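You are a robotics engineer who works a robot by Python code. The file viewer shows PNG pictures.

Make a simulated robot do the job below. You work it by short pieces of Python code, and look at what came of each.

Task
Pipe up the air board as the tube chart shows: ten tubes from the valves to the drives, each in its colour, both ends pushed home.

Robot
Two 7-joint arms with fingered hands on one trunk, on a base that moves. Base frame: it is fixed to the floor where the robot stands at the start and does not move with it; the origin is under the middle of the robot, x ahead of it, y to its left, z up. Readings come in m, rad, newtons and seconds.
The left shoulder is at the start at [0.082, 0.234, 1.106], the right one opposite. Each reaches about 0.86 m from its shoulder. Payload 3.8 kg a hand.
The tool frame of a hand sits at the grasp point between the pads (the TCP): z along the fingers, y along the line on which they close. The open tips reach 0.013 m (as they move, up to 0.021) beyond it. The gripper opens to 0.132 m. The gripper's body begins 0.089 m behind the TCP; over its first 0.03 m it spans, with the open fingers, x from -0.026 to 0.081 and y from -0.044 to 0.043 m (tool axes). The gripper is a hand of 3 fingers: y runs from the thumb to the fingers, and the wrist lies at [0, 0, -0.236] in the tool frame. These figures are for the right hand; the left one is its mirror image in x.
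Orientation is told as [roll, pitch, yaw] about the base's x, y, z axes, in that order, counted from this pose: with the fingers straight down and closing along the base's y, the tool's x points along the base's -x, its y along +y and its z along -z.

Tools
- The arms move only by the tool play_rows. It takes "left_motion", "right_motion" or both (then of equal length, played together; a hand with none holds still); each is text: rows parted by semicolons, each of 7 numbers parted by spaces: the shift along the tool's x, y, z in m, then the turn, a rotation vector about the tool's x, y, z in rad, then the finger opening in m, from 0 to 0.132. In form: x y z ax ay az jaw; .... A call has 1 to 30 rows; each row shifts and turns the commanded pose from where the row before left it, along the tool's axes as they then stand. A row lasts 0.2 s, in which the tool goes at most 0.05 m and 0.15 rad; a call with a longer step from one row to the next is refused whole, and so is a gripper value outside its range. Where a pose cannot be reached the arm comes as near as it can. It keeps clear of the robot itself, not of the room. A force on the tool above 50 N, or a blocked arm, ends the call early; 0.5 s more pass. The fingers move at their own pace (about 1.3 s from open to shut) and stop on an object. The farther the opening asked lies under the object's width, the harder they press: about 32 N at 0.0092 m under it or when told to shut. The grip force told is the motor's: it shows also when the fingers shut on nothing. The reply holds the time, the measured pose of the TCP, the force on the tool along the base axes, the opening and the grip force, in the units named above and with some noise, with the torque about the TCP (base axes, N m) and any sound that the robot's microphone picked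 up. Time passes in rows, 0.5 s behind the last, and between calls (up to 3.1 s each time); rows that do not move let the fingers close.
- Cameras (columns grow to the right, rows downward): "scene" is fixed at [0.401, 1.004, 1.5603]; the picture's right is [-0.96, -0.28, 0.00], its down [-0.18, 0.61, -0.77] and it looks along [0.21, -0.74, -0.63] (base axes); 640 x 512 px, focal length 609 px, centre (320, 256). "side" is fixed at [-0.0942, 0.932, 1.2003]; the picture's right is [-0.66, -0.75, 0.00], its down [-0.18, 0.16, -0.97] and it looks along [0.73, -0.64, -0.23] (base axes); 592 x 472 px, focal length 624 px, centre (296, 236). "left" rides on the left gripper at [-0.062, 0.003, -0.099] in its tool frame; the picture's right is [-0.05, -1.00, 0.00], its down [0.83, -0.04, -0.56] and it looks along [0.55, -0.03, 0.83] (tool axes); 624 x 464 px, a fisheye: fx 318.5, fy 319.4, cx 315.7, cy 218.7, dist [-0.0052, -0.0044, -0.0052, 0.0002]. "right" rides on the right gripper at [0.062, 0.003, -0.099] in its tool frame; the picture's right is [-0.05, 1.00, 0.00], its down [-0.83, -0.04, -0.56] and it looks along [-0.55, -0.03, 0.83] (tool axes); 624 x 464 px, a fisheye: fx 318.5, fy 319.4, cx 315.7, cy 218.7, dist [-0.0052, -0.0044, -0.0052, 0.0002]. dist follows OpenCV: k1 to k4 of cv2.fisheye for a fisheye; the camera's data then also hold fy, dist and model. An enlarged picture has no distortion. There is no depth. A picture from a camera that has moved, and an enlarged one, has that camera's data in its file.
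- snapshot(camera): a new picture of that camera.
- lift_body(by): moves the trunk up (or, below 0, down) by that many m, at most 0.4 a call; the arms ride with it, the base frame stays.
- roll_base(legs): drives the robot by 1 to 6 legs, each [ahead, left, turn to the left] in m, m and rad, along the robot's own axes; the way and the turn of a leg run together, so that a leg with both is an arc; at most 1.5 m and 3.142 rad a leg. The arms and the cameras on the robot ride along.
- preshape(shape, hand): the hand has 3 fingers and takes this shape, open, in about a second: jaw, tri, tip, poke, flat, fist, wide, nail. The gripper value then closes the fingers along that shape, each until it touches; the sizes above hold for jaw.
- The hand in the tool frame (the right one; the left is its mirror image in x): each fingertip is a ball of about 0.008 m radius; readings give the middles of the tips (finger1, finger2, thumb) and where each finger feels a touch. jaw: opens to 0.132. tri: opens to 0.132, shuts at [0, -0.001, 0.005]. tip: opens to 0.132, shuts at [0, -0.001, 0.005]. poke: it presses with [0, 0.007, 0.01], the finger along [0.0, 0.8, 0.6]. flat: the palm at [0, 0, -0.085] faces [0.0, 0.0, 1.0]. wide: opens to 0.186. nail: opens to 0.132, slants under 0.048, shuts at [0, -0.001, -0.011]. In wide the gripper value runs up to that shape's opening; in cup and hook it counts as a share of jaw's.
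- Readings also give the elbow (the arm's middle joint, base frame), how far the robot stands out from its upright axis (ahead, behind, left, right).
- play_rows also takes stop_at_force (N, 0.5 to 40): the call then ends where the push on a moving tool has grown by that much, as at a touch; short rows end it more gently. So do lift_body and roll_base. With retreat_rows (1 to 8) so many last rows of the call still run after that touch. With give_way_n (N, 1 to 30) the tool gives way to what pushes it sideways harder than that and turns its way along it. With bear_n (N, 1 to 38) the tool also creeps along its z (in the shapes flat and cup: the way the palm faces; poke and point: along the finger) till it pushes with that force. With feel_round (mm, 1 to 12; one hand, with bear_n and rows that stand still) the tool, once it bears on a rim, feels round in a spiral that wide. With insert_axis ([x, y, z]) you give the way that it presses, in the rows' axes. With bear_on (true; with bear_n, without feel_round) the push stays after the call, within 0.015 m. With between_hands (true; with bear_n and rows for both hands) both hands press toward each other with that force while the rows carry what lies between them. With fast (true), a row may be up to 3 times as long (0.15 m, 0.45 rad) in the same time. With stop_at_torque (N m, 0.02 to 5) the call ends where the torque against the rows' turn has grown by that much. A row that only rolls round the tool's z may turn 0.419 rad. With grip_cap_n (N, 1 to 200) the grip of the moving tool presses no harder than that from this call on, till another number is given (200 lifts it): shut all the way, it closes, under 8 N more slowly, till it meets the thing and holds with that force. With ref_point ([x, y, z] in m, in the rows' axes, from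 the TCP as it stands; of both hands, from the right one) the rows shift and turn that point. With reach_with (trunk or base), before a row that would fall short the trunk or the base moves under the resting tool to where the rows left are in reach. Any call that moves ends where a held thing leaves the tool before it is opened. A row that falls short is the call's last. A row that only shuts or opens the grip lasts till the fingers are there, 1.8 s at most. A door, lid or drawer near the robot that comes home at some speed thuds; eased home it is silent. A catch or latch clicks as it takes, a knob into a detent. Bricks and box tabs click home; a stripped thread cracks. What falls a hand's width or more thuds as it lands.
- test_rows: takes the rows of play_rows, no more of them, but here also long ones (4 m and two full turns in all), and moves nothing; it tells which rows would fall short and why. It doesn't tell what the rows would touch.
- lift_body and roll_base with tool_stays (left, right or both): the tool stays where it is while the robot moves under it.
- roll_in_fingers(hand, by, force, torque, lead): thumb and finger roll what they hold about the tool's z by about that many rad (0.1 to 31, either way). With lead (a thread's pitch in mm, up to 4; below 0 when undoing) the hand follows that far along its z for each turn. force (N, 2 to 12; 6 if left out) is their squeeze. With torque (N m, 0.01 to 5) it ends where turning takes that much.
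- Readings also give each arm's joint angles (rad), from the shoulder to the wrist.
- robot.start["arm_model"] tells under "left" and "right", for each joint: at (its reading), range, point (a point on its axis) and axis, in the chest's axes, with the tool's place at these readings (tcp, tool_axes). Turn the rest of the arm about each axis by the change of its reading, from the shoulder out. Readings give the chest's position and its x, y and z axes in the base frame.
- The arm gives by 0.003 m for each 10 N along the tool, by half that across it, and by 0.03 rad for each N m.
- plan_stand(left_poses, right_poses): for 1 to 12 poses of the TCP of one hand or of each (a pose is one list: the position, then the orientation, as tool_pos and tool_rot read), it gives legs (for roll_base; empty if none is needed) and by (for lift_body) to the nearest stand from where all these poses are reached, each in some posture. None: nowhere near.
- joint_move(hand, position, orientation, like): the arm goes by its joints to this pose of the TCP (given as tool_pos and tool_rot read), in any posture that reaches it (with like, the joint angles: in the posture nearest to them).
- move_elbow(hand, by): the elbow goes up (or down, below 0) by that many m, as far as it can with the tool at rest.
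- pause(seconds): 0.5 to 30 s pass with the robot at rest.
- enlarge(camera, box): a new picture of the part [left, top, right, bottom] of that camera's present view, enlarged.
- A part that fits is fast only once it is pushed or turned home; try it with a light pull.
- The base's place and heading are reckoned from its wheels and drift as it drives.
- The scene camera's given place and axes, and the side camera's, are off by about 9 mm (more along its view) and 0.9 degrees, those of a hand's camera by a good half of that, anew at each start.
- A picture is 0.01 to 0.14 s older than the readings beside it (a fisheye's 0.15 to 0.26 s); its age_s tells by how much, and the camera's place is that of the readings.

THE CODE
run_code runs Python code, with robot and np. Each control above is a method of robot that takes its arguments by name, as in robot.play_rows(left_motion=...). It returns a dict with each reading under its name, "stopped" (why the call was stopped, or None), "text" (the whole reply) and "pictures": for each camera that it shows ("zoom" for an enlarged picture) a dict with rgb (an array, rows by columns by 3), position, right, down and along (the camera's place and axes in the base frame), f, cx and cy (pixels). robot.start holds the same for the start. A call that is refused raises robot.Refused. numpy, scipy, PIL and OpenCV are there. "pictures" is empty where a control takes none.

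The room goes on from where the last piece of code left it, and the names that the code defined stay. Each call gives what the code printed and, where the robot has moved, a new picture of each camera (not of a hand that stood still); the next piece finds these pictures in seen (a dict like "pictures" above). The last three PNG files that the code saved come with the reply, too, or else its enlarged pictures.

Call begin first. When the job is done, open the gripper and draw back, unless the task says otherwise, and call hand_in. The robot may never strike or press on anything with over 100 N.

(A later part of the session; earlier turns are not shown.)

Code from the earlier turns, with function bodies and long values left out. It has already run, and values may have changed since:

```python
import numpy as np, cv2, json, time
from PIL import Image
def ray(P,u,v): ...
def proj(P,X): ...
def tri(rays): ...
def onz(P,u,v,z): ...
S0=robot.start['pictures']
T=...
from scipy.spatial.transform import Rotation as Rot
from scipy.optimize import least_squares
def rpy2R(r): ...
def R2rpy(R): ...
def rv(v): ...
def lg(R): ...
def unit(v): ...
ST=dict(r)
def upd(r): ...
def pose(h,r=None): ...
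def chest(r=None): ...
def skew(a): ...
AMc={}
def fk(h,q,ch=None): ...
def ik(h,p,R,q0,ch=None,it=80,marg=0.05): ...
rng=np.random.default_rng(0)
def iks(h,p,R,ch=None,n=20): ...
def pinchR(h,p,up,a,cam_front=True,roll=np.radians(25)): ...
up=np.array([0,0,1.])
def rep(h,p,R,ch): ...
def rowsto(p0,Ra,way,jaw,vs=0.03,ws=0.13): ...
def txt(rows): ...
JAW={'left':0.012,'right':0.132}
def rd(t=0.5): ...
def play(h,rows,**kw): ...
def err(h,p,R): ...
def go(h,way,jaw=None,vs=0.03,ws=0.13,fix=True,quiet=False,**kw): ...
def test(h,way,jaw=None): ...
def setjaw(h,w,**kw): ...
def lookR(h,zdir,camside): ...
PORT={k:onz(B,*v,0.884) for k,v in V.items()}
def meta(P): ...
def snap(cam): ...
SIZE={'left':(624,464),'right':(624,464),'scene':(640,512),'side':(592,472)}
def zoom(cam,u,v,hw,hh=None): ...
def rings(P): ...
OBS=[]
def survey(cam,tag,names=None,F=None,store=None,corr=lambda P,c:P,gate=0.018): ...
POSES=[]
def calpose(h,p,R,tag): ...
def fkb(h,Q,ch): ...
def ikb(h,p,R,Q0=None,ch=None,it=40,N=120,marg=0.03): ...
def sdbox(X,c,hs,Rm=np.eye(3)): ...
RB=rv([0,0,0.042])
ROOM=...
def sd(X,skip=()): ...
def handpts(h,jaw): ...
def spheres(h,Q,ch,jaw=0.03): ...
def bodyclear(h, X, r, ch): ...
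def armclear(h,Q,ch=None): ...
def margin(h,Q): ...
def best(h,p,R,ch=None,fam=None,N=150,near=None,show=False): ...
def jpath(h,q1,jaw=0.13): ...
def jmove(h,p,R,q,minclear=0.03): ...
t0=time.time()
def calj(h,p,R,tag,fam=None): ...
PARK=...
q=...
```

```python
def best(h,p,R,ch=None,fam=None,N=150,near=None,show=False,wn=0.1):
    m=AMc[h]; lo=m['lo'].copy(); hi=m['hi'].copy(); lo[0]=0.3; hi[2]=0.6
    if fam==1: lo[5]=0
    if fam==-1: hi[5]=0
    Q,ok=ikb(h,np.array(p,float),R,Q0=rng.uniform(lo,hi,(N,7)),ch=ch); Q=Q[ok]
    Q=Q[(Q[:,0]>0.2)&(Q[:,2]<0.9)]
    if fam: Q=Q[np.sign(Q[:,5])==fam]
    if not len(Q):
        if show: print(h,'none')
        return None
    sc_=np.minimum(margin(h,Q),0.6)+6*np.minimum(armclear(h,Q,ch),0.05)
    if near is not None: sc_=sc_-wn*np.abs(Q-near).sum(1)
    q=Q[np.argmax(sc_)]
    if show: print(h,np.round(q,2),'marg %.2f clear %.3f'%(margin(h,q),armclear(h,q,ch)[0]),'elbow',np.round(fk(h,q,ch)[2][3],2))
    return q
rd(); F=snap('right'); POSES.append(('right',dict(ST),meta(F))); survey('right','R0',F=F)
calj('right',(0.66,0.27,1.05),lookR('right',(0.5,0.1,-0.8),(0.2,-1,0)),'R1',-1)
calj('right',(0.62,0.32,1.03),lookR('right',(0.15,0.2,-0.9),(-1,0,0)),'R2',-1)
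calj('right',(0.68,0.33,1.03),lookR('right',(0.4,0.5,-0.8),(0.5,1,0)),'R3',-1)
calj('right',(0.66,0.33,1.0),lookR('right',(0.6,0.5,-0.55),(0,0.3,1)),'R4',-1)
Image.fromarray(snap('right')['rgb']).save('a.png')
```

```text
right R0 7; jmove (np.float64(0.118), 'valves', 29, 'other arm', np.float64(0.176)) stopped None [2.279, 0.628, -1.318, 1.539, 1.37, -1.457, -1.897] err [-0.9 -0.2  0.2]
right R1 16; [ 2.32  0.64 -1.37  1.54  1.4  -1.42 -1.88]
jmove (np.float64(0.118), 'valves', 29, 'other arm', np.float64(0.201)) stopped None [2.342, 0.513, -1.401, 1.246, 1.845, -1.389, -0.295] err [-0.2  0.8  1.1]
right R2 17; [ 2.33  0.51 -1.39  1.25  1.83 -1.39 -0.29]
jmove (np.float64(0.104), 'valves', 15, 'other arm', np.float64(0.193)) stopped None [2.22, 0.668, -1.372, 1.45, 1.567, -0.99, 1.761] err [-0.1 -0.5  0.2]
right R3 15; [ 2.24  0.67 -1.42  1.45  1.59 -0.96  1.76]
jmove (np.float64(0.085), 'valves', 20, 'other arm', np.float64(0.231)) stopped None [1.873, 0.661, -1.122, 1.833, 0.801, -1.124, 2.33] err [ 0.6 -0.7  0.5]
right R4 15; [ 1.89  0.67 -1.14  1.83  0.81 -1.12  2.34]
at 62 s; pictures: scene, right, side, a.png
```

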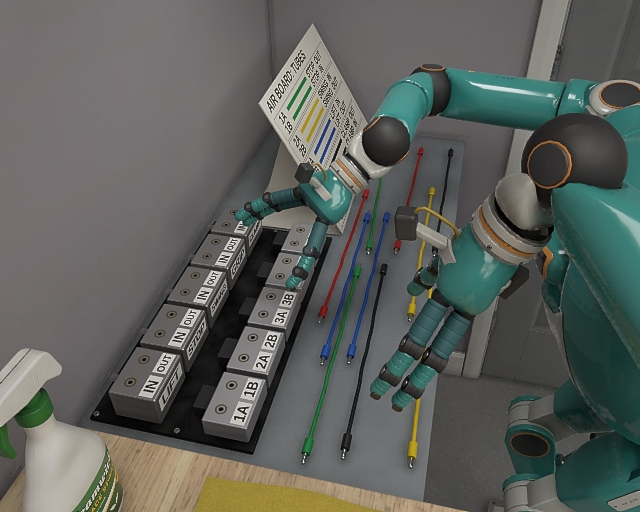

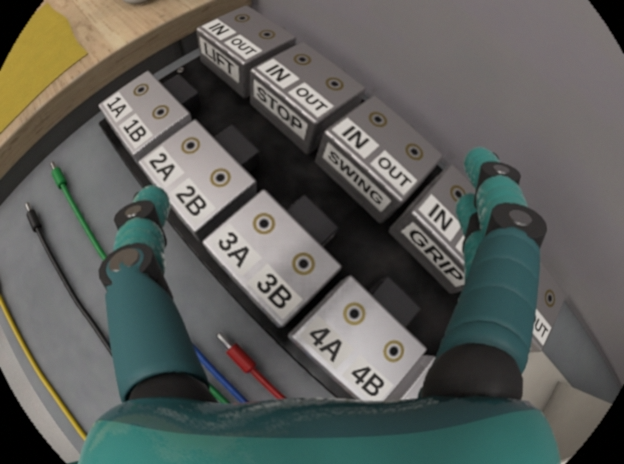

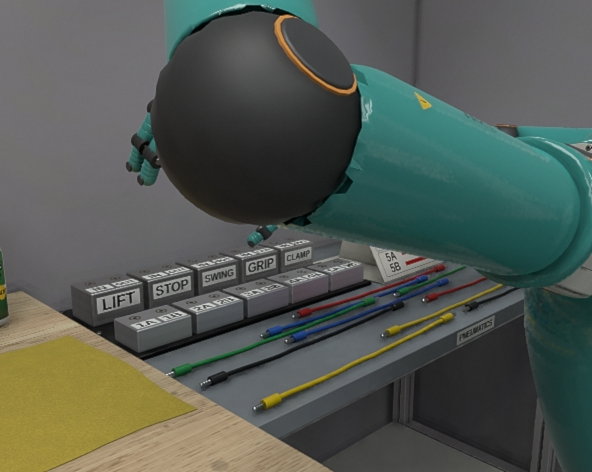

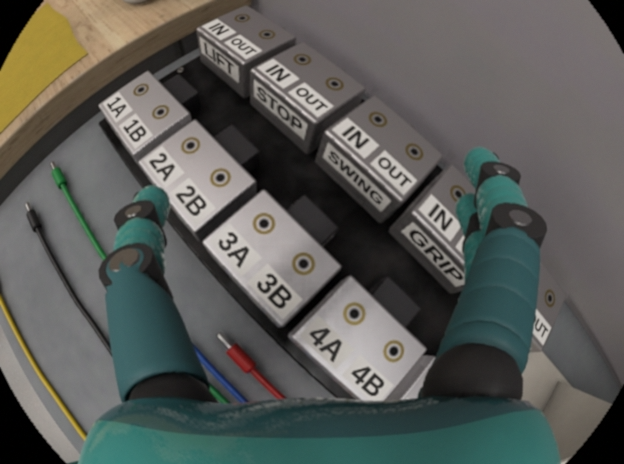

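```python
for h,s,m in POSES:
    p,R=pose(h,s); Cm=np.array([m['right'],m['down'],m['along']]).T
    print(h,R.T@(m['position']-p), lg(R.T@Cm))
CAL={c:np.zeros(6) for c in SIZE}
def corr(P,cam,x=None):
    x=CAL[cam] if x is None else x
    Cm=np.array([P['right'],P['down'],P['along']]).T
    u,s,vt=np.linalg.svd(Cm); Cm=u@vt
    Q=dict(P); Q['position']=P['position']+Cm@x[:3]; C2=Cm@rv(x[3:6]); Q['right'],Q['down'],Q['along']=C2.T
    return Q
names=list(PORT); cams=['left','right','scene']
def resid(x):
    X=x[18:].reshape(-1,3); out=[]
    for cam,tag,k,m,u,v in OBS:
        i=cams.index(cam); P=corr(m,cam,x[6*i:6*i+6]); Xk=X[names.index(k)]
        out.append((proj(P,Xk)-(u,v))/m['f']*((Xk-P['position'])@P['along'])*1e3)
    return np.concatenate(out)
x0=np.r_[np.zeros(18),np.concatenate([PORT[k] for k in names])]
sol=least_squares(resid,x0,loss='soft_l1',f_scale=0.5,x_scale=0.01)
res=resid(sol.x).reshape(-1,2)
print(sol.x[:18].reshape(3,6))
for tag in dict.fromkeys(o[1] for o in OBS):
    rr=res[[o[1]==tag for o in OBS]]; print(tag,rr.mean(0),rr.std(0))
for k,X in zip(names,sol.x[18:].reshape(-1,3)): print(k,X)
```

```text
left [-0.0638  0.0032 -0.0988] [-0.4514  0.4789 -1.5706]
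left [-0.0627  0.0027 -0.0995] [-0.4526  0.4771 -1.5695]
left [-0.0635  0.0046 -0.0982] [-0.4539  0.4742 -1.5721]
left [-0.0621  0.004  -0.0988] [-0.4527  0.4788 -1.5688]
left [-0.0639  0.0042 -0.1   ] [-0.4534  0.4772 -1.573 ]
left [-0.0643  0.0031 -0.0981] [-0.4532  0.476  -1.5716]
right [ 0.0619  0.0023 -0.0977] [-0.4502 -0.4764  1.5689]
right [ 0.0621  0.0031 -0.0997] [-0.4504 -0.4756  1.5717]
right [ 0.0627  0.0054 -0.1   ] [-0.4532 -0.4787  1.5714]
right [ 0.0638  0.0042 -0.0991] [-0.452  -0.4743  1.5735]
right [ 0.0629  0.0033 -0.0993] [-0.4509 -0.4763  1.5721]
[[ 0.0024  0.0023  0.0039 -0.0024  0.003   0.0064]
 [-0.0004  0.0045 -0.0113 -0.0025  0.0064  0.0022]
 [ 0.0135 -0.0053 -0.0077  0.0041  0.0027  0.0083]]
L0 [0.8485 0.2637] [9.4644 0.9956]
L1 [-0.347  -0.8554] [0.363  0.4465]
L2 [0.467  0.5645] [0.4206 0.2846]
L3 [-0.0001 -0.353 ] [0.3326 0.2867]
L4 [ 1.6061 -2.7766] [4.7726 9.2486]
L5 [0.5413 2.9202] [1.5298 8.1779]
S [0.0027 0.008 ] [0.1357 0.1644]
R0 [0.0939 0.1527] [0.177  0.0713]
R1 [-0.0905  0.0649] [0.1102 0.132 ]
R2 [ 0.2656 -0.18  ] [0.144  0.2299]
R3 [-1.4548  0.4617] [0.2851 0.2374]
R4 [ 0.4607 -0.4148] [0.538  0.3087]
1A [0.6561 0.5511 0.8923]
1B [0.6577 0.5092 0.8925]
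2A [0.6596 0.4575 0.8922]
2B [0.6612 0.4157 0.8921]
3A [0.6632 0.3639 0.8922]
3B [0.6648 0.322  0.8921]
4A [0.667  0.2701 0.892 ]
4B [0.6685 0.2283 0.8917]
5A [0.6698 0.1777 0.8933]
5B [0.6712 0.1365 0.8936]
LIFT_IN [0.7854 0.5557 0.9118]
LIFT_OUT [0.7871 0.5141 0.9119]
STOP_IN [0.7891 0.4623 0.912 ]
STOP_OUT [0.7907 0.4205 0.9121]
SWING_IN [0.7927 0.3687 0.912 ]
SWING_OUT [0.7943 0.3269 0.912 ]
GRIP_IN [0.7963 0.2751 0.9121]
GRIP_OUT [0.7976 0.2334 0.9122]
CLAMP_IN [0.7988 0.1823 0.9125]
CLAMP_OUT [0.8002 0.1418 0.9129]
at 62 s; pictures: none, as the robot has not moved
```

```python
for i,c in enumerate(cams): CAL[c]=sol.x[6*i:6*i+6].copy()
PORT={k:X for k,X in zip(names,sol.x[18:].reshape(-1,3))}
O2=[]
for cam,tag,k,m,u,v in OBS:
    o,d=ray(corr(m,cam),u,v); ds={k:np.linalg.norm(np.cross(d,X-o)) for k,X in PORT.items()}; k2=min(ds,key=ds.get)
    if ds[k2]<0.005: O2.append((cam,tag,k2,m,u,v))
    if k2!=k or ds[k2]>0.004: print(tag,k,k2,ds[k2])
OBS=O2
tags=list(dict.fromkeys(o[1] for o in OBS))
def grid(g):
    x,y,z,yaw,pa,pb,dx,dy,dz=g; Rb=rv([0,0,yaw]); out={}
    for i,k in enumerate(names):
        j=i%10; loc=np.array([0,-(j//2)*pb-(j%2)*pa,0])+(np.array([dx,dy,dz]) if i>=10 else 0)
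        out[k]=np.array([x,y,z])+Rb@loc
    return out
def resid2(x,sp=0.0006,sr=0.001):
    G=grid(x[18:27]); e=x[27:].reshape(-1,6); out=[]
    for cam,tag,k,m,u,v in OBS:
        i=cams.index(cam); P=corr(m,cam,x[6*i:6*i+6]+e[tags.index(tag)]); Xk=G[k]
        out.append((proj(P,Xk)-(u,v))/m['f']*((Xk-P['position'])@P['along'])/0.0001)
    return np.r_[np.concatenate(out),(e/np.array([sp]*3+[sr]*3)).ravel(),x[:12]/np.array(([0.005]*3+[0.01]*3)*2)]
x0=np.r_[sol.x[:18],PORT['1A'],0.04,0.0418,0.0937,0.129,0,0.02,np.zeros(6*len(tags))]
s2=least_squares(resid2,x0,loss='soft_l1',f_scale=2,x_scale=0.01)
print(s2.x[:18].reshape(3,6)); print(s2.x[18:27])
res=resid2(s2.x)[:2*len(OBS)].reshape(-1,2)*0.1
for t,e in zip(tags,s2.x[27:].reshape(-1,6)): print(t,e*1e3,res[[o[1]==t for o in OBS]].std(0))
cov=np.linalg.inv(s2.jac.T@s2.jac); print(np.sqrt(np.diag(cov))[:27]*1e3)
```

```text
L0 CLAMP_OUT CLAMP_IN 0.002537213454868281
L4 CLAMP_OUT CLAMP_IN 0.0008066417067790048
L5 CLAMP_OUT CLAMP_IN 0.0007007080235682822
[[ 0.0026  0.0035  0.0044  0.0026  0.0024  0.0064]
 [ 0.001   0.0048 -0.0111 -0.0017  0.0022  0.0012]
 [ 0.015  -0.005  -0.0078  0.0042  0.0011  0.0096]]
[ 0.6564  0.5509  0.8919  0.0377  0.0418  0.0936  0.1295 -0.      0.02  ]
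L0 [-1.3007 -0.0758  0.4199 -0.4112 -0.951   7.3644] [0.0331 0.0314]
L1 [-0.1226 -1.1738 -0.2638  0.5847 -0.3834 -2.1867] [0.0364 0.0372]
L2 [ 0.6629  0.7642 -0.682  -0.4957  0.3547 -0.2747] [0.0348 0.0261]
L3 [ 0.1071 -0.4233  0.1263  0.2995  0.9256 -2.2292] [0.0344 0.042 ]
L4 [ 0.1672  0.0233  0.3784  0.3209 -0.4435  0.9919] [0.0283 0.0249]
L5 [ 0.19    0.8495  0.0257 -0.2669  0.5198  0.4932] [0.026  0.0271]
S [-0.  0.  0. -0. -0. -0.] [0.0127 0.0099]
R0 [ 0.5893  0.061  -0.197  -0.6234  0.6891  1.377 ] [0.0351 0.0294]
R1 [-0.0749 -0.0242  0.2829  0.5687 -0.2234 -0.9679] [0.0337 0.0457]
R2 [-0.1924  0.0355 -0.2595  0.6729  0.6111 -0.6751] [0.0689 0.0338]
R3 [-0.9191  0.2764  0.2514 -0.6443 -1.6329 -0.0979] [0.0297 0.0498]
R4 [ 0.5241 -0.287  -0.1824  0.0071  0.275   0.5019] [0.0305 0.0487]
[0.408  0.3817 0.7959 0.6307 0.5204 0.9435 0.3407 0.3706 0.89   0.5556 0.6126 0.897  1.0948 0.9912 2.0292 1.0962 1.3423 1.2277 0.4121 0.5444 0.747  0.8445
 0.0856 0.1882 0.2617 0.0209 0.0771]
at 62 s; pictures: none, as the robot has not moved
```

```python
for i,c in enumerate(cams): CAL[c]=s2.x[6*i:6*i+6].copy()
GRID=s2.x[18:27].copy(); PORT=grid(GRID)
def warp(P,c,ex,ey,hw,hh,res=0.00025):
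    a=np.arange(-hw,hw+res/2,res); b=np.arange(-hh,hh+res/2,res)
    X=c+a[None,:,None]*np.asarray(ex)+b[:,None,None]*np.asarray(ey)
    uv=(proj(P,X.reshape(-1,3)).reshape(len(b),len(a),2)-0.5).astype(np.float32)
    return cv2.remap(P['rgb'],uv[...,0],uv[...,1],cv2.INTER_LINEAR)
def yellow(im):
    im=im.astype(np.float32); return np.clip(((im[...,0]+im[...,1])/2-im[...,2])/(im.sum(2)/3+20),0,0.3)
def port_find(P,X,srch=0.015,res=0.0002):
    W=warp(P,X,[1,0,0],[0,1,0],srch+0.011,srch+0.011,res); y=yellow(W)
    g=np.arange(-0.011,0.011+res/2,res); rr=np.hypot(*np.meshgrid(g,g)); T=((rr>0.0059)&(rr<0.0085)).astype(np.float32)
    c=cv2.matchTemplate(y,T,cv2.TM_CCOEFF_NORMED); j,i=np.unravel_index(c.argmax(),c.shape)
    return X+np.array([-srch+i*res,-srch+j*res,0]),float(c.max())
def zoomX(cam,X,half,F=None):
    """enlarge round world point X, half size in m; returns corrected picture"""
    F=corr(F or snap(cam),cam); u,v=proj(F,X); d=np.linalg.norm(X-F['position'])
    return corr(zoom(cam,u,v,max(half/d*F['f'],20)),cam)
F=snap('side'); so=[]
for k in names:
    if k[-1] in 'BT': continue
    k2=names[names.index(k)+1]
    u,v=proj(F,(PORT[k]+PORT[k2])/2); P=zoom('side',u,v,45,36)
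    for kk in (k,k2):
        X,c=port_find(P,PORT[kk],0.02)
        if c>0.5: so.append((kk,meta(P),proj(P,X)))
        print(kk,np.round((X-PORT[kk])*1e3,1),round(c,2),end='; ')
f=lambda x:np.concatenate([(proj(corr(m,'side',x),PORT[k])-uv)/m['f']*1e3 for k,m,uv in so])
s3=least_squares(f,np.zeros(6),loss='soft_l1',f_scale=0.2,x_scale=0.01); print(s3.x,np.round(f(s3.x),2)); CAL['side']=s3.x
Xr=np.array([0.584,0.303,0.857])
A1=zoomX('right',Xr,0.035); A2=zoomX('scene',Xr,0.035); A3=zoomX('side',Xr,0.035)
```

```text
1A [-5.2 14.   0. ] 0.9; 1B [-5.4 14.8  0. ] 0.9; 2A [-5.6 15.6  0. ] 0.89; 2B [-6.  16.6  0. ] 0.88; 3A [-6.2 17.8  0. ] 0.88; 3B [-6.6 18.8  0. ] 0.87; 4A [-6.8 20.   0. ] 0.87; 4B [-6.8 20.   0. ] 0.66; 5A [ -6. -18.   0.] 0.85; 5B [13.6 -1.2  0. ] 0.22; LIFT_IN [-9.4 16.   0. ] 0.88; LIFT_OUT [-9.8 16.8  0. ] 0.88; STOP_IN [-10.2  18.    0. ] 0.88; STOP_OUT [-10.6  19.    0. ] 0.87; SWING_IN [ 17.8 -10.6   0. ] 1.0; SWING_OUT [-11.  20.   0.] 0.53; GRIP_IN [18.2 -7.   0. ] 1.0; GRIP_OUT [ -2.2 -15.6   0. ] 0.21; CLAMP_IN [-11.6 -14.4   0. ] 0.83; CLAMP_OUT [19.8 18.8  0. ] 0.96; [ 0.0095 -0.0209  0.0046 -0.0172  0.0008  0.0023] [ -0.3    2.47  -0.15   1.65  -0.16   0.77  -0.01  -0.04   0.27  -0.89   0.34  -1.58   0.54  -2.31   0.1   -2.65 -24.27   3.4    0.19   0.09   0.13  -0.6
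   0.26  -1.42   0.32  -2.05  -9.39   7.71  -0.34  -3.05  -4.86   5.44 -24.18   0.46  13.52   0.25]
at 62 s; pictures: 274_zoom.png, 276_zoom.png, 278_zoom.png
```

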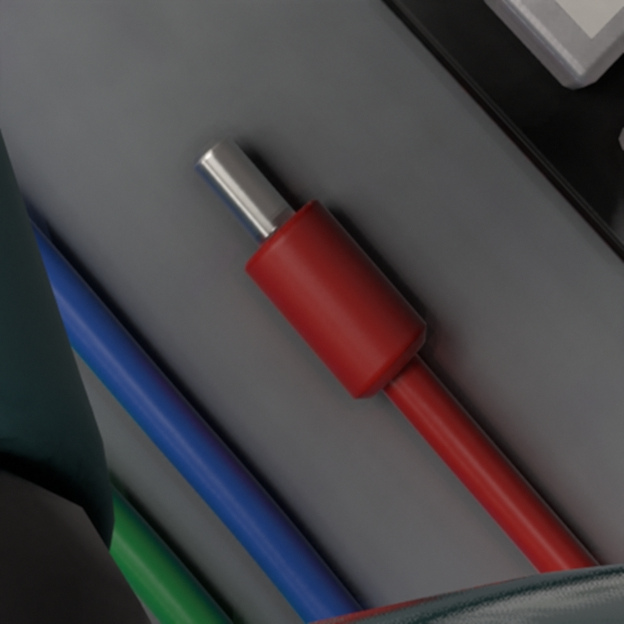

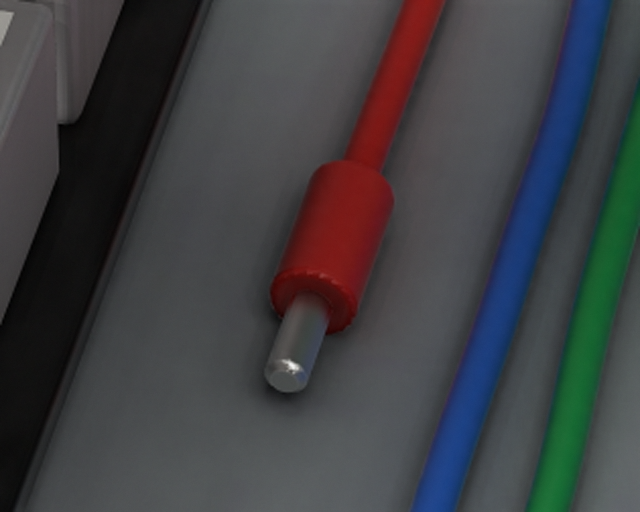

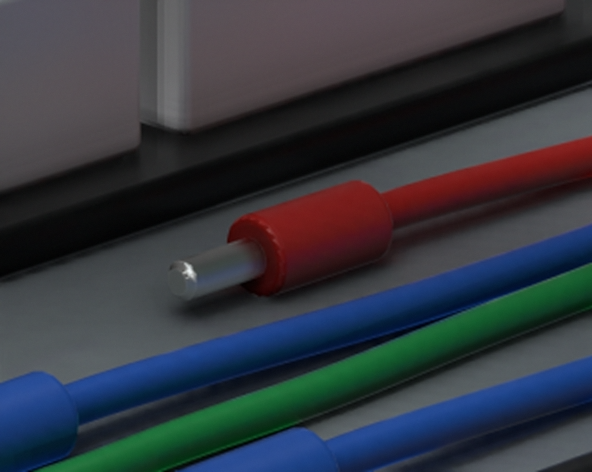

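```python
good=[s for s in so if s[0] in ('1A','1B','2A','2B','3A','3B','LIFT_IN','LIFT_OUT','STOP_IN','STOP_OUT')]
for it in range(2):
    f=lambda x:np.r_[np.concatenate([(proj(corr(m,'side',x),PORT[k])-uv)/m['f']*1e4 for k,m,uv in good]),x/0.015]
    s3=least_squares(f,np.zeros(6),x_scale=0.01); CAL['side']=s3.x; print(s3.x,np.round(f(s3.x)[:-6]/10,2))
    if it==1: break
    good=[]
    for i in range(0,20,2):
        P=zoomX('side',(PORT[names[i]]+PORT[names[i+1]])/2,0.05,F)
        for kk in names[i:i+2]:
            X,c=port_find(P,PORT[kk],0.005)
            P0=dict(P); P0.update({a:F[a] for a in ('position','right','down','along')})
            if c>0.7: good.append((kk,meta(P0),proj(P,X)))
DIM=dict(rs=0.0065,Ls=0.024,rp=0.003,Lp=0.015)
def basis(d):
    d=unit(d); a=np.cross(d,[0,0,1.]) if abs(d[2])<0.9 else np.cross(d,[1.,0,0]); a=unit(a); return a,np.cross(d,a)
def colscore(im,col):
    im=im.astype(np.float32); R_,G,Bl=im[...,0],im[...,1],im[...,2]; s=im.sum(-1)/3+12
    if col=='red': v=(R_-np.maximum(G,Bl))/s/0.7
    elif col=='green': v=(G-np.maximum(R_*1.1,Bl*1.15))/s/0.35
    elif col=='blue': v=(Bl-np.maximum(R_,G*1.1))/s/0.45
    elif col=='yellow': v=(np.minimum(R_,G*1.15)-Bl)/s/0.8
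    elif col=='black': v=(62-im.max(-1))/22*np.clip(1.5-(im.max(-1)-im.min(-1))/14,0,1)
    return np.clip(v,0,1)
def contour(P,c,d,dim,ph=None):
    """silhouette sample points as (axial, radius, angle-vector) ; returns local params"""
    rs,Ls,rp,Lp=dim['rs'],dim['Ls'],dim['rp'],dim['Lp']
    v=P['position']-c; vp=v-d*(v@d); D_=np.linalg.norm(vp); e1=vp/D_; e2=np.cross(d,e1); ax=v@d
    out=[]  # axial code, radius code, angle, kind
    for sg in(1,-1):
        a=sg*np.arccos(min(rs/D_,1))
        for t in np.linspace(-0.42,0.42,12): out.append((t,0,1,0,a,0))
        a=sg*np.arccos(min(rp/D_,1))
        for t in np.linspace(0.15,0.9,7):
            if ax>Ls/2 or t*Lp>(rs+0.0005)*abs(ax-Ls/2)/D_: out.append((0.5,t,0,1,a,1))
    for end in(1,-1):
        facing=end*(ax-end*Ls/2)>0
        for a in np.radians([-70,-58,-46,-34,-15,0,15,34,46,58,70]):
            aa=a+np.pi if facing else a
            if abs(np.sin(a))*rs<0.004 and (facing or abs(ax-end*Ls/2)/D_<0.2 or end==-1): continue
            out.append((end*0.495,0,0.9,0,aa,2))
    facing=ax-Ls/2-Lp>0
    for a in np.radians([-50,-25,0,25,50]): out.append((0.5,0.98,0,0.85,a+np.pi if facing else a,3))
    return np.array(out),e1,e2
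def cpts(C,e1,e2,c,d,dim):
    e1=unit(e1-d*(e1@d)); e2=np.cross(d,e1)
    rad=np.cos(C[:,4:5])*e1+np.sin(C[:,4:5])*e2
    return c+(C[:,0:1]*dim['Ls']+C[:,1:2]*dim['Lp'])*d+(C[:,2:3]*dim['rs']+C[:,3:4]*dim['rp'])*rad,rad
def edges(P,c,d,dim,col,rng_m):
    C,e1,e2=contour(P,c,d,dim); X,rad=cpts(C,e1,e2,c,d,dim); uv=proj(P,X)
    tan=np.where((C[:,5]<2)[:,None],d,np.cross(d,rad)); t2=proj(P,X+1e-4*tan)-uv; n=np.c_[t2[:,1],-t2[:,0]]; n/=np.linalg.norm(n,axis=1,keepdims=True)+1e-12
    outw=np.where((C[:,5]<2)[:,None],rad,np.sign(C[:,0:1])*d+0.3*rad); n*=np.sign(((proj(P,X+1e-4*outw)-uv)*n).sum(1))[:,None]
    ppm=np.abs(((proj(P,X+1e-3*unit(np.cross(c-P['position'],P['down'])))-uv))).max(1).mean()*1e3
    st=0.0001; w=7; K=int(rng_m/st)+w; ts=np.arange(-K,K+1)*st*ppm
    G=(uv[:,None]+ts[None,:,None]*n[:,None]-0.5).astype(np.float32)
    if 'sm' not in P: P['sm']=cv2.GaussianBlur(P['rgb'],(0,0),1.0).astype(np.float32)
    prof=cv2.remap(P['sm'],G[...,0],G[...,1],cv2.INTER_LINEAR,borderMode=cv2.BORDER_REPLICATE)
    cs=colscore(prof,col); teal=np.clip((np.minimum(prof[...,1],prof[...,2])-prof[...,0])/(prof.sum(-1)/3+12)/0.3,0,1)*(np.abs(prof[...,1]-prof[...,2])<0.2*prof[...,1]+3)
    def io(a):
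        cu=np.concatenate([np.zeros_like(a[:,:1]),np.cumsum(a,1)],1); i=np.arange(w,a.shape[1]-w)
        return (cu[:,i]-cu[:,i-w])/w,(cu[:,i+1+w]-cu[:,i+1])/w
    ci,co=io(cs); ti,to=io(teal); pi_,po=io(prof)
    gr=np.linalg.norm(prof[:,w+1:-w+1]-prof[:,w-1:-w-1],axis=-1)
    sleeve=(C[:,5]==0)|(C[:,5]==2)
    dif=np.linalg.norm(pi_-po,axis=-1)
    S=np.where(sleeve[:,None],np.clip(ci-co,0,1)*(0.3+np.minimum(gr/12,1))*(0.5+np.minimum(dif/60,1)),0.5*np.minimum(dif/30,1)*np.minimum(gr/15,1.5)*(1-ti))
    tt=ts[w:-w]; S=S*np.exp(-0.5*(tt/(rng_m*ppm*1.2))**2)
    j=S.argmax(1); I=np.arange(len(j)); wt=np.minimum(S[I,j],1)*(1-0.8*to[I,j]); wt[wt<0.12]=0
    H,W=P['rgb'].shape[:2]; wt[(uv[:,0]<3)|(uv[:,1]<3)|(uv[:,0]>W-3)|(uv[:,1]>H-3)]=0
    return C,e1,e2,uv+tt[j][:,None]*n,n,wt,ppm
def fitplug(pics,c,d,col,dim=None,fitdim=False,zfix=None,ranges=(0.005,0.003,0.002,0.0012,0.0008),prior=None,pinw=0.6,verbose=True):
    dim=dict(dim or DIM); c=np.array(c,float); d=unit(d)
    for rg in ranges:
        E=[edges(P,c,d,dim,col,rg) for P in pics]; a,b=basis(d)
        def un(x):
            dm=dict(dim)
            if fitdim:
                for k,v in zip(('rs','Ls','rp','Lp'),x[5:]): dm[k]+=v
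            return c+x[:3],unit(d+(a*x[3]+b*x[4])*50),dm
        def f(x):
            cc,dd,dm=un(x); o=[]
            for P,(C,e1,e2,tg,n,wt,ppm) in zip(pics,E):
                o.append(((proj(P,cpts(C,e1,e2,cc,dd,dm)[0])-tg)*n).sum(1)/ppm*1e3*np.sqrt(wt)*np.where(C[:,5]%2==1,pinw,1))
            o.append(x*20)
            if zfix is not None: o.append([(cc[2]-zfix)*2e3,dd[2]*20])
            if prior is not None: o.append(prior(cc,dd))
            return np.concatenate(o)
        s=least_squares(f,np.zeros(9 if fitdim else 5),loss='cauchy',f_scale=max(rg*1e3/5,0.15),x_scale=0.001,diff_step=None)
        c,d,dim=un(s.x)
    rr=f(s.x); n=sum((e[5]>0).sum() for e in E); inl=sum(1 for v in rr[:sum(len(e[5]) for e in E)] if 0<abs(v)<0.25)
    if verbose: print('plug',col,c,d,'inl',inl,'/',n,dim if fitdim else '')
    return c,d,dim,inl
def drawplug(P,c,d,dim=None,color=(255,0,255)):
    dim=dim or DIM; im=P['rgb'].copy(); C,e1,e2=contour(P,c,d,dim)
    for u,v in proj(P,cpts(C,e1,e2,c,d,dim)[0]): cv2.circle(im,(int(u),int(v)),2,color,-1)
    return im
def show(ims,name='a.png',H=464):
    Image.fromarray(np.hstack([cv2.resize(i,(int(i.shape[1]*H/i.shape[0]),H),interpolation=cv2.INTER_AREA) for i in ims])).save(name)
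A3=zoomX('side',Xr,0.035,F)
c,d,dm,_=fitplug([A1,A2,A3],Xr,[0,1,0],'red')
c,d,dm,_=fitplug([A1,A2,A3],c,d,'red',fitdim=True,ranges=(0.002,0.001,0.0008))
show([drawplug(P,c,d,dm) for P in (A1,A2,A3)])
```

```text
[0.004  0.0028 0.0013 0.0077 0.0065 0.002 ] [-0.02 -0.01  0.06 -0.01 -0.07  0.06 -0.03 -0.01  0.08  0.01 -0.01 -0.03  0.06 -0.02 -0.04 -0.    0.    0.01 -0.03  0.01]
[0.0041 0.0029 0.0014 0.0078 0.0064 0.002 ] [-0.02 -0.   -0.01 -0.   -0.01  0.    0.    0.    0.01  0.    0.01  0.    0.02  0.01  0.03  0.01  0.03  0.01 -0.09 -0.03 -0.01 -0.   -0.   -0.    0.   -0.
  0.01  0.    0.01  0.    0.02  0.    0.02  0.01  0.03  0.01  0.03  0.01 -0.07 -0.02]
plug red [0.5828 0.3009 0.8574] [-0.0242  0.9995  0.019 ] inl 88 / 152 
plug red [0.5826 0.3012 0.8579] [-0.0155  0.9998 -0.0139] inl 141 / 154 {'rs': np.float64(0.00605949806462593), 'Ls': np.float64(0.023490589970289882), 'rp': np.float64(0.002834901246101118), 'Lp': np.float64(0.014310188120338874)}
at 62 s; pictures: a.png
```

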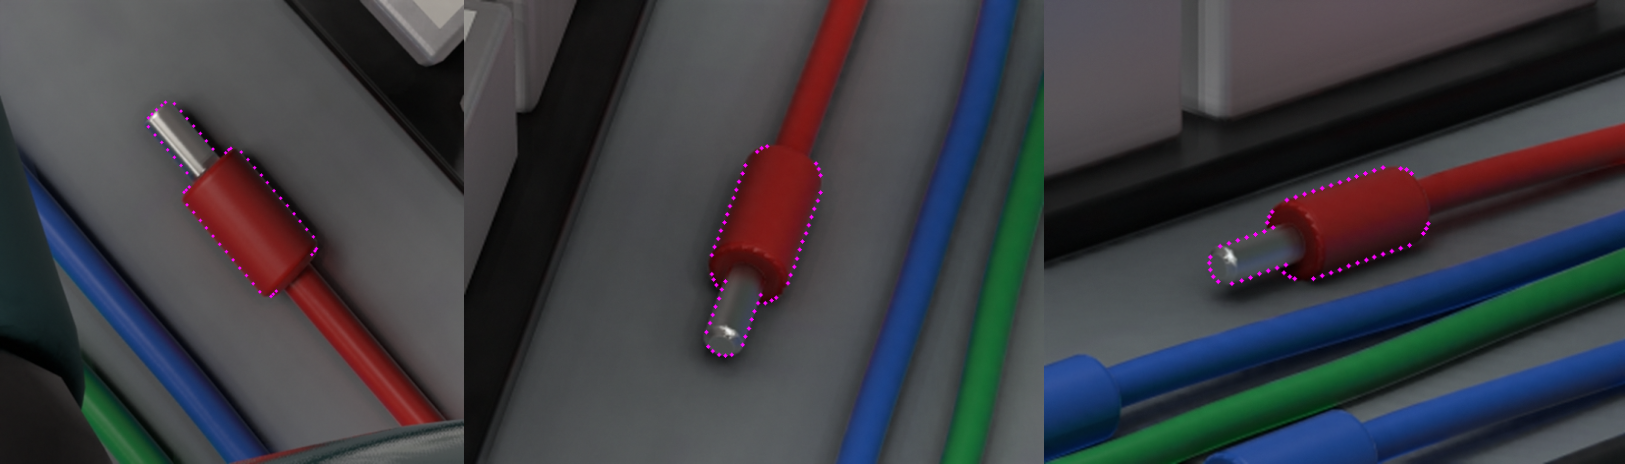

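```python
DIM=dict(rs=0.006,Ls=0.0237,rp=0.00285,Lp=0.0143); ZT=0.852
off=np.array([-0.012,-0.006,0.009])
ROOM={k:(c_+off,hs,Rm) for k,(c_,hs,Rm) in ROOM.items()}
PARK['right']=(np.array([0.42,-0.15,1.15]),lookR('right',(0.2,0.1,-0.9),(-1,0.3,0)))
go('right',(np.array([0.58,0.25,1.12]),pose('right')[1]),fix=False)
q=best('right',*PARK['right'],fam=-1,show=True); jmove('right',*PARK['right'],q)
rd()
COL={'g':'green','k':'black','y':'yellow','r':'red','b':'blue'}
Fs=snap('scene'); END={}; ims=[]
for k,(a,b) in T.items():
    for e,X,d in [('L',a,a-b),('R',b,b-a)]:
        X=onz(corr(Fs,'scene'),*proj(S0['scene'],X),ZT+0.006)
        P=zoomX('scene',X,0.035,Fs)
        c,d,_,inl=fitplug([P],X,d,COL[k[0]],zfix=ZT+0.006,verbose=False); END[k+e]=(c,d); print(k+e,c,d,inl)
        ims.append(cv2.resize(drawplug(P,c,d),(320,256),interpolation=cv2.INTER_AREA))
Image.fromarray(np.vstack([np.hstack(ims[i:i+5]) for i in range(0,20,5)])).save('a.png')
```

```text
right at [0.5819 0.2508 1.121 ] err mm [-1.9 -0.8 -1. ] deg 0.0 F [0.5, 0.0, 0.2]
right [ 1.23  2.36 -0.25  2.    2.42 -1.58 -0.77] marg 0.21 clear 0.038 elbow [ 0.11 -0.29  1.28]
NOT moved, path (np.float64(-0.012), 'wall2', 19, 'other arm', np.float64(0.218))
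g_aL [0.5342 0.5539 0.858 ] [-0.0467  0.9989 -0.0004] 55
g_aR [0.5508 0.1868 0.858 ] [ 0.0484 -0.9988  0.0003] 50
k_aL [0.4858 0.5339 0.858 ] [-0.0579  0.9983 -0.0021] 52
k_aR [0.5064 0.1671 0.858 ] [ 0.0546 -0.9985  0.0092] 43
y_aL [0.3983 0.5225 0.858 ] [-0.0575  0.9983 -0.0045] 53
y_aR [0.4168 0.157  0.858 ] [ 0.322  -0.9467 -0.0027] 12
r_aL [0.5828 0.3012 0.858 ] [-0.0233  0.9996 -0.017 ] 54
r_aR [ 0.5906 -0.0658  0.858 ] [ 0.0287 -0.9996  0.0008] 14
b_aL [0.5555 0.3855 0.858 ] [-0.0361  0.9993 -0.0059] 51
b_aR [0.5694 0.0183 0.858 ] [ 0.0379 -0.9993  0.0052] 48
b_bL [0.5168 0.3731 0.858 ] [-0.0428  0.9991 -0.0067] 52
b_bR [0.5324 0.006  0.858 ] [ 0.0434 -0.999   0.0089] 48
y_bL [0.4414 0.2577 0.858 ] [-0.0395  0.9989 -0.0237] 54
y_bR [ 0.4566 -0.1093  0.858 ] [ 0.0406 -0.9987  0.0318] 40
g_bL [0.5463 0.1043 0.858 ] [-0.109   0.994  -0.0135] 53
g_bR [ 0.5866 -0.2606  0.858 ] [ 0.1171 -0.9931  0.    ] 0
r_bL [0.4947 0.0911 0.858 ] [-0.0247  0.9994 -0.0245] 55
r_bR [ 0.5049 -0.2759  0.858 ] [ 0.0252 -0.999   0.0377] 39
k_bL [0.4245 0.0892 0.858 ] [-0.0349  0.9057  0.4225] 42
k_bR [ 0.4366 -0.2882  0.858 ] [ 0.0462 -0.9989  0.0044] 25
at 64 s; pictures: scene, right, side, a.png
```

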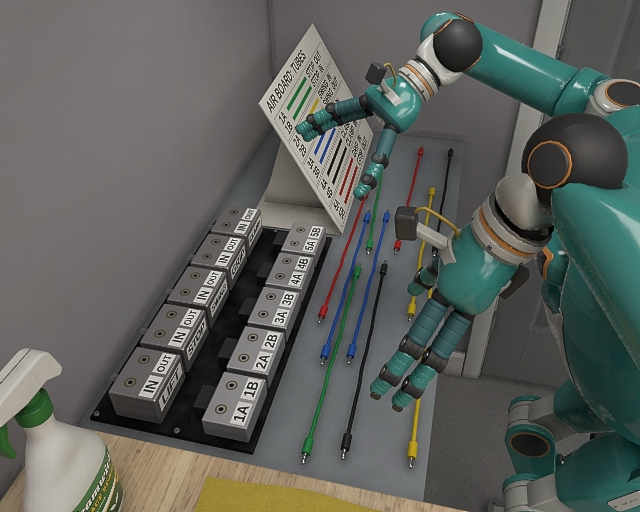

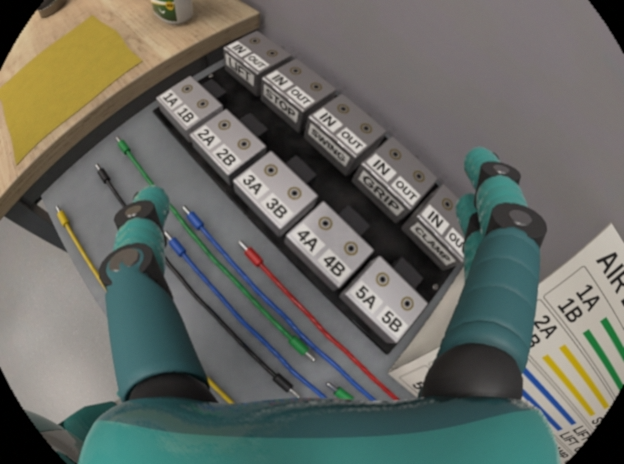

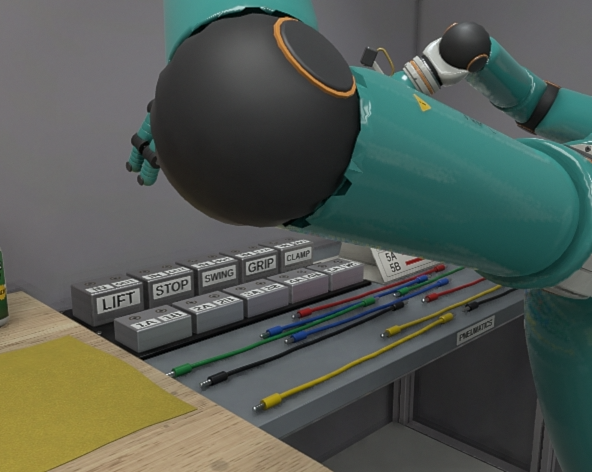

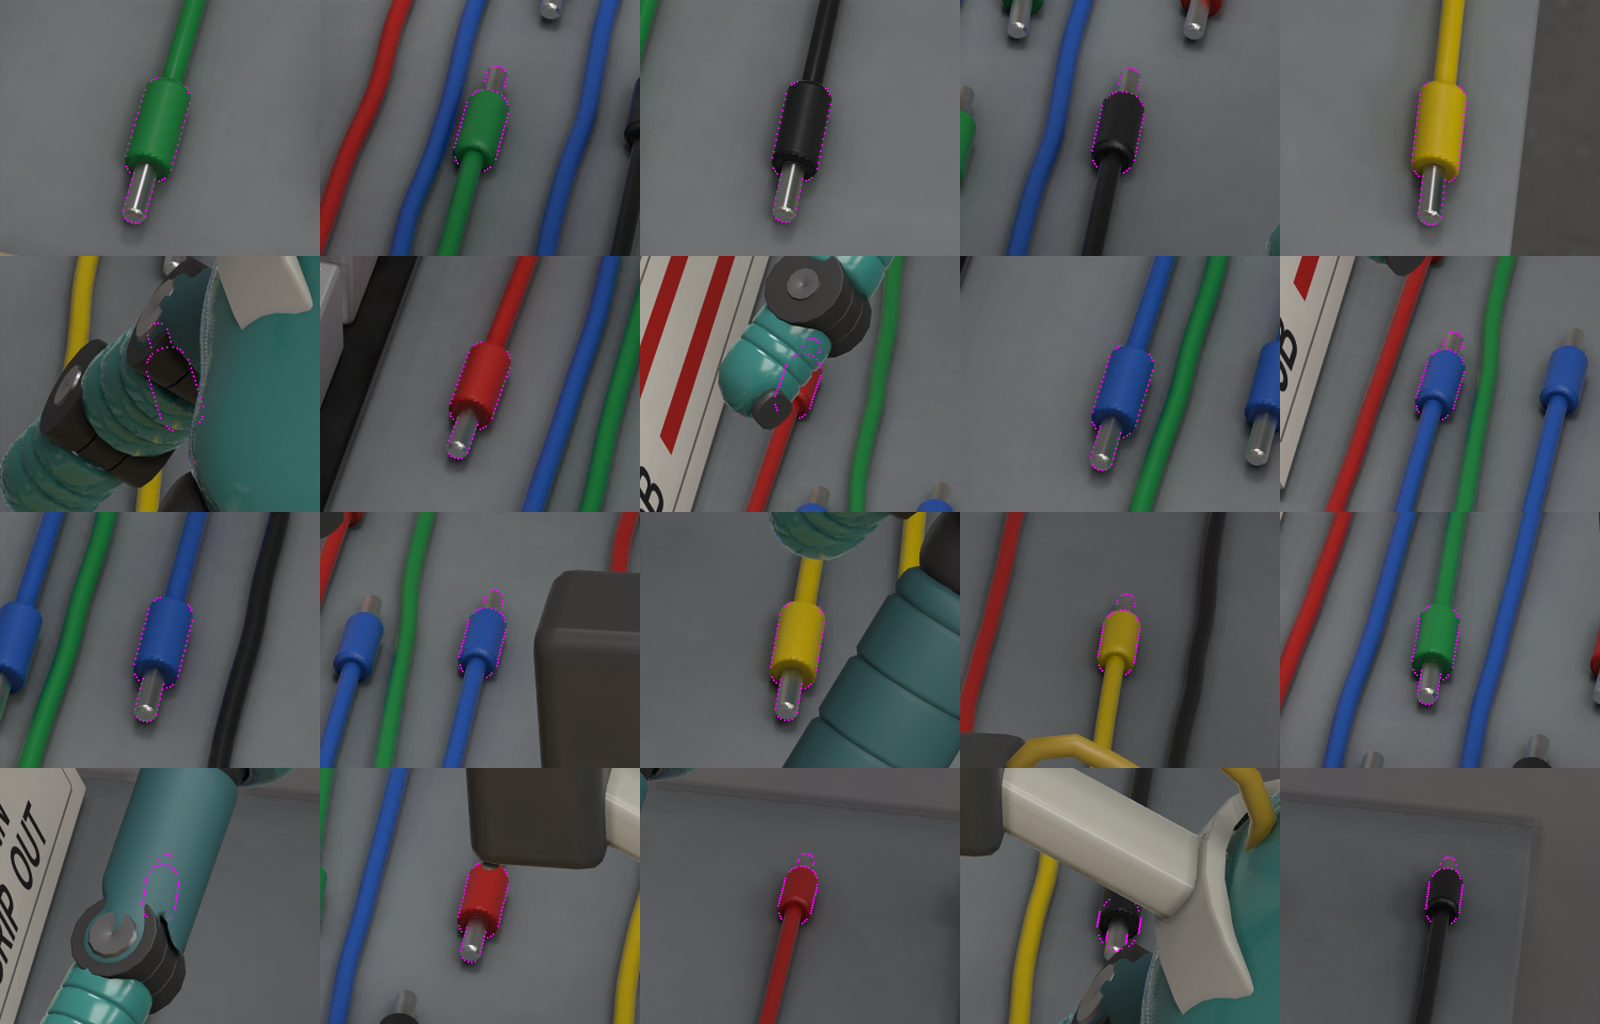

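```python
PARK['right']=(np.array([0.50,-0.06,1.12]),lookR('right',(0.25,0.1,-0.9),(-0.3,1,0)))
q=best('right',*PARK['right'],fam=-1,show=True,near=np.array(ST['right_joint angles'])); jmove('right',*PARK['right'],q)
ZP=0.0045
def pinchpose(h,c,d,up,a,back=0.005,lift=0.002,cam_front=True,roll=np.radians(25)):
    """tool pose that pinches the sleeve (centre c, pin dir d) 'back' behind its centre"""
    R,s=pinchR(h,d,np.array(up,float),a,cam_front,roll)
    d=unit(d); u=unit(up-d*(up@d))
    return c-d*back+u*lift-R@np.array([-s*0.006,-0.0005,ZP]),R
c,d=END['k_aR']; d=unit([d[0],d[1],0])
p,R=pinchpose('left',c,d,up,np.radians(45))
q=best('left',p,R,fam=-1,show=True)
H=handpts('left',0.018); print(np.c_[p+H[:,:3]@R.T,H[:,3],(p+H[:,:3]@R.T)[:,2]-H[:,3]-ZT])
q1=best('left',p+[0,0,0.12],R,fam=-1,show=True,near=q); print(jpath('left',q1))
pp=np.array([0.52,0.50,1.15]); Rp=lookR('left',(0.35,-0.3,-0.9),(0.3,-1,0)); 
for f in (1,-1):
    q2=best('left',pp,Rp,fam=f,show=True); print(jpath('left',q2))
```

```text
right [ 2.55  1.7  -1.44  2.08  2.04 -1.64  0.69] marg 0.37 clear 0.015 elbow [ 0.27 -0.31  1.24]
NOT moved, path (np.float64(0.015), 'wall2', 29, 'other arm', np.float64(0.216))
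left [ 2.37  0.98 -2.18  2.13  2.44 -0.08  0.32] marg 0.39 clear 0.140 elbow [0.44 0.56 1.23]
[[ 0.495   0.3378  1.0341  0.045   0.1371]
 [ 0.4968  0.3053  1.0015  0.037   0.1125]
 [ 0.5094  0.2741  0.9768  0.032   0.0928]
 [ 0.4872  0.2801  0.9697  0.032   0.0857]
 [ 0.5144  0.2484  0.9533  0.03    0.0713]
 [ 0.4849  0.2563  0.9437  0.03    0.0617]
 [ 0.477   0.2057  0.9896  0.024   0.1136]
 [ 0.4774  0.2335  1.0014  0.012   0.1374]
 [ 0.4838  0.2329  0.9812  0.012   0.1172]
 [ 0.5113  0.2877  0.9421  0.02    0.0701]
 [ 0.525   0.1712  0.8612  0.008   0.0012]
 [ 0.538   0.1803  0.8783  0.011   0.0153]
 [ 0.5458  0.199   0.9025  0.013   0.0375]
 [ 0.5381  0.2199  0.9194  0.013   0.0544]
 [ 0.5158  0.1553  0.8766  0.008   0.0166]
 [ 0.5287  0.1643  0.8937  0.011   0.0307]
 [ 0.5365  0.1831  0.9178  0.013   0.0528]
 [ 0.5288  0.204   0.9348  0.013   0.0698]
 [ 0.4882  0.172   0.8584  0.008  -0.0016]
 [ 0.4738  0.1884  0.8667  0.011   0.0037]
 [ 0.4637  0.212   0.885   0.013   0.02  ]
 [ 0.4693  0.2292  0.9063  0.013   0.0413]]
left [ 2.55  1.15 -2.01  2.14  2.43 -0.38  0.53] marg 0.37 clear 0.204 elbow [0.39 0.59 1.27]
(np.float64(0.075), 'wood', 14, 'other arm', np.float64(-0.035))
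left [ 0.52  2.1   0.48  1.84 -0.88  1.42 -2.27] marg 0.47 clear 0.175 elbow [0.2  0.71 1.25]
(np.float64(0.159), 'wood', 11, 'other arm', np.float64(0.163))
left [ 0.53  2.1   0.46  1.84  2.27 -1.42  0.87] marg 0.47 clear 0.175 elbow [0.2  0.71 1.25]
(np.float64(0.158), 'bottle', 27, 'other arm', np.float64(0.133))
at 64 s; pictures: none, as the robot has not moved
```

```python
def fullclear(h,q,ch=None,jaw=0.05):
    X,r,nh=spheres(h,np.array(q).reshape(-1,7),ch or chest(),jaw); return (sd(X)[0]-r).min(1)
for p_,z_,c_ in [((0.56,-0.10,1.15),(0.6,-0.1,-0.8),(0,1,0)),((0.55,-0.12,1.12),(0.4,-0.2,-0.9),(0,1,0)),((0.55,-0.14,1.15),(0.5,-0.3,-0.8),(-1,0,0)),((0.52,-0.12,1.1),(0.3,-0.3,-0.9),(-1,1,0))]:
    R_=lookR('right',z_,c_); q=best('right',p_,R_,fam=-1,show=True)
    if q is not None: print(fullclear('right',q),jpath('right',q))
```

```text
right [ 0.35  2.23  0.66  2.03  1.81 -1.34  0.93] marg 0.33 clear 0.041 elbow [ 0.21 -0.29  1.28]
[0.0406] (np.float64(-0.02), 'wall2', 18, 'other arm', np.float64(0.217))
right [ 0.21  2.32  0.69  1.93  1.91 -1.46  0.84] marg 0.25 clear 0.059 elbow [ 0.23 -0.27  1.3 ]
[0.0591] (np.float64(-0.021), 'wall2', 17, 'other arm', np.float64(0.217))
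right [ 0.28  2.28  0.7   1.99  1.76 -1.53 -0.84] marg 0.29 clear 0.051 elbow [ 0.22 -0.28  1.29]
[0.0506] (np.float64(-0.02), 'wall2', 17, 'other arm', np.float64(0.217))
right [ 0.21  2.37  0.66  2.    1.94 -1.54  0.06] marg 0.20 clear 0.071 elbow [ 0.23 -0.25  1.31]
[0.0708] (np.float64(-0.02), 'wall2', 17, 'other arm', np.float64(0.217))
at 64 s; pictures: none, as the robot has not moved
```

```python
Q=rng.uniform([1.0,0.3,-2.0,1.0,0.5,-1.7,-1],[2.7,1.4,0.2,2.3,2.3,-0.5,1.5],(6000,7)); ch=chest()
t,Rq,pts,_=fkb('right',Q,ch); X,r,nh=spheres('right',Q,ch,0.03); cl=(sd(X)[0]-r).min(1)
ymax=(X[...,1]+r).max(1); ok=(cl>0.08)&(Rq[:,2,2]<-0.5)&(t[:,2]>1.03)&(t[:,2]<1.2)&(armclear('right',Q)>0.06)
for i in np.where(ok)[0][np.argsort(ymax[ok])[:6]]: print(np.round(Q[i],2),t[i],Rq[i,:,2],round(cl[i],3),round(ymax[i],3),pts[i,3],jpath('right',Q[i]))
i=np.where(ok)[0][np.argmin(ymax[ok])]
PARKQ={'right':Q[i].copy()}; PARK['right']=(t[i].copy(),Rq[i].copy())
jmove('right',*PARK['right'],PARKQ['right'])
q2=np.array([0.53,2.1,0.46,1.84,2.27,-1.42,0.87])
jmove('left',pp,Rp,q2)
```

```text
[ 2.69  1.3  -1.79  2.27  1.35 -1.48 -0.26] [0.5937 0.0149 1.087 ] [ 0.6985 -0.1949 -0.6885] 0.098 0.106 [ 0.3462 -0.2227  1.2971] (np.float64(0.095), 'chart', 27, 'other arm', np.float64(0.217))
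[ 2.64  1.25 -1.78  1.91  2.13 -1.43 -0.55] [0.5313 0.0551 1.0533] [ 0.0535  0.0551 -0.997 ] 0.107 0.111 [ 0.3615 -0.2125  1.2911] (np.float64(0.107), 'wall2', 29, 'other arm', np.float64(0.217))
[ 1.87  1.14 -0.74  1.38  2.23 -1.5   0.24] [0.6309 0.0973 1.1524] [-0.0231  0.7696 -0.6381] 0.085 0.124 [ 0.4228 -0.2244  1.1473] (np.float64(0.052), 'chart', 21, 'other arm', np.float64(0.217))
[ 2.45  1.31 -1.27  1.87  1.78 -1.37 -0.62] [0.6056 0.0933 1.183 ] [ 0.5238  0.3022 -0.7965] 0.088 0.137 [ 0.3645 -0.2321  1.2653] (np.float64(0.088), 'wall2', 29, 'other arm', np.float64(0.217))
[ 2.29  1.22 -1.32  2.13  1.4  -1.44 -0.99] [0.6082 0.09   1.0691] [ 0.6065  0.0733 -0.7917] 0.081 0.138 [ 0.3979 -0.218   1.2326] (np.float64(0.065), 'chart', 29, 'other arm', np.float64(0.217))
[ 1.72  1.13 -0.66  1.54  2.28 -1.37  0.41] [0.5996 0.1283 1.1243] [-0.098   0.8304 -0.5484] 0.083 0.153 [ 0.4196 -0.2343  1.1106] (np.float64(0.074), 'chart', 23, 'other arm', np.float64(0.217))
jmove (np.float64(0.095), 'chart', 27, 'other arm', np.float64(0.216)) stopped None [2.627, 1.299, -1.714, 2.274, 1.33, -1.517, -0.262] err [-0.1  0.2 -0.3]
jmove (np.float64(0.159), 'wood', 11, 'other arm', np.float64(0.216)) stopped None [0.522, 2.093, 0.463, 1.84, 2.265, -1.417, 0.862] err [ 0.  -0.1 -1. ]
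at 74 s; pictures: scene, right, left, side
```

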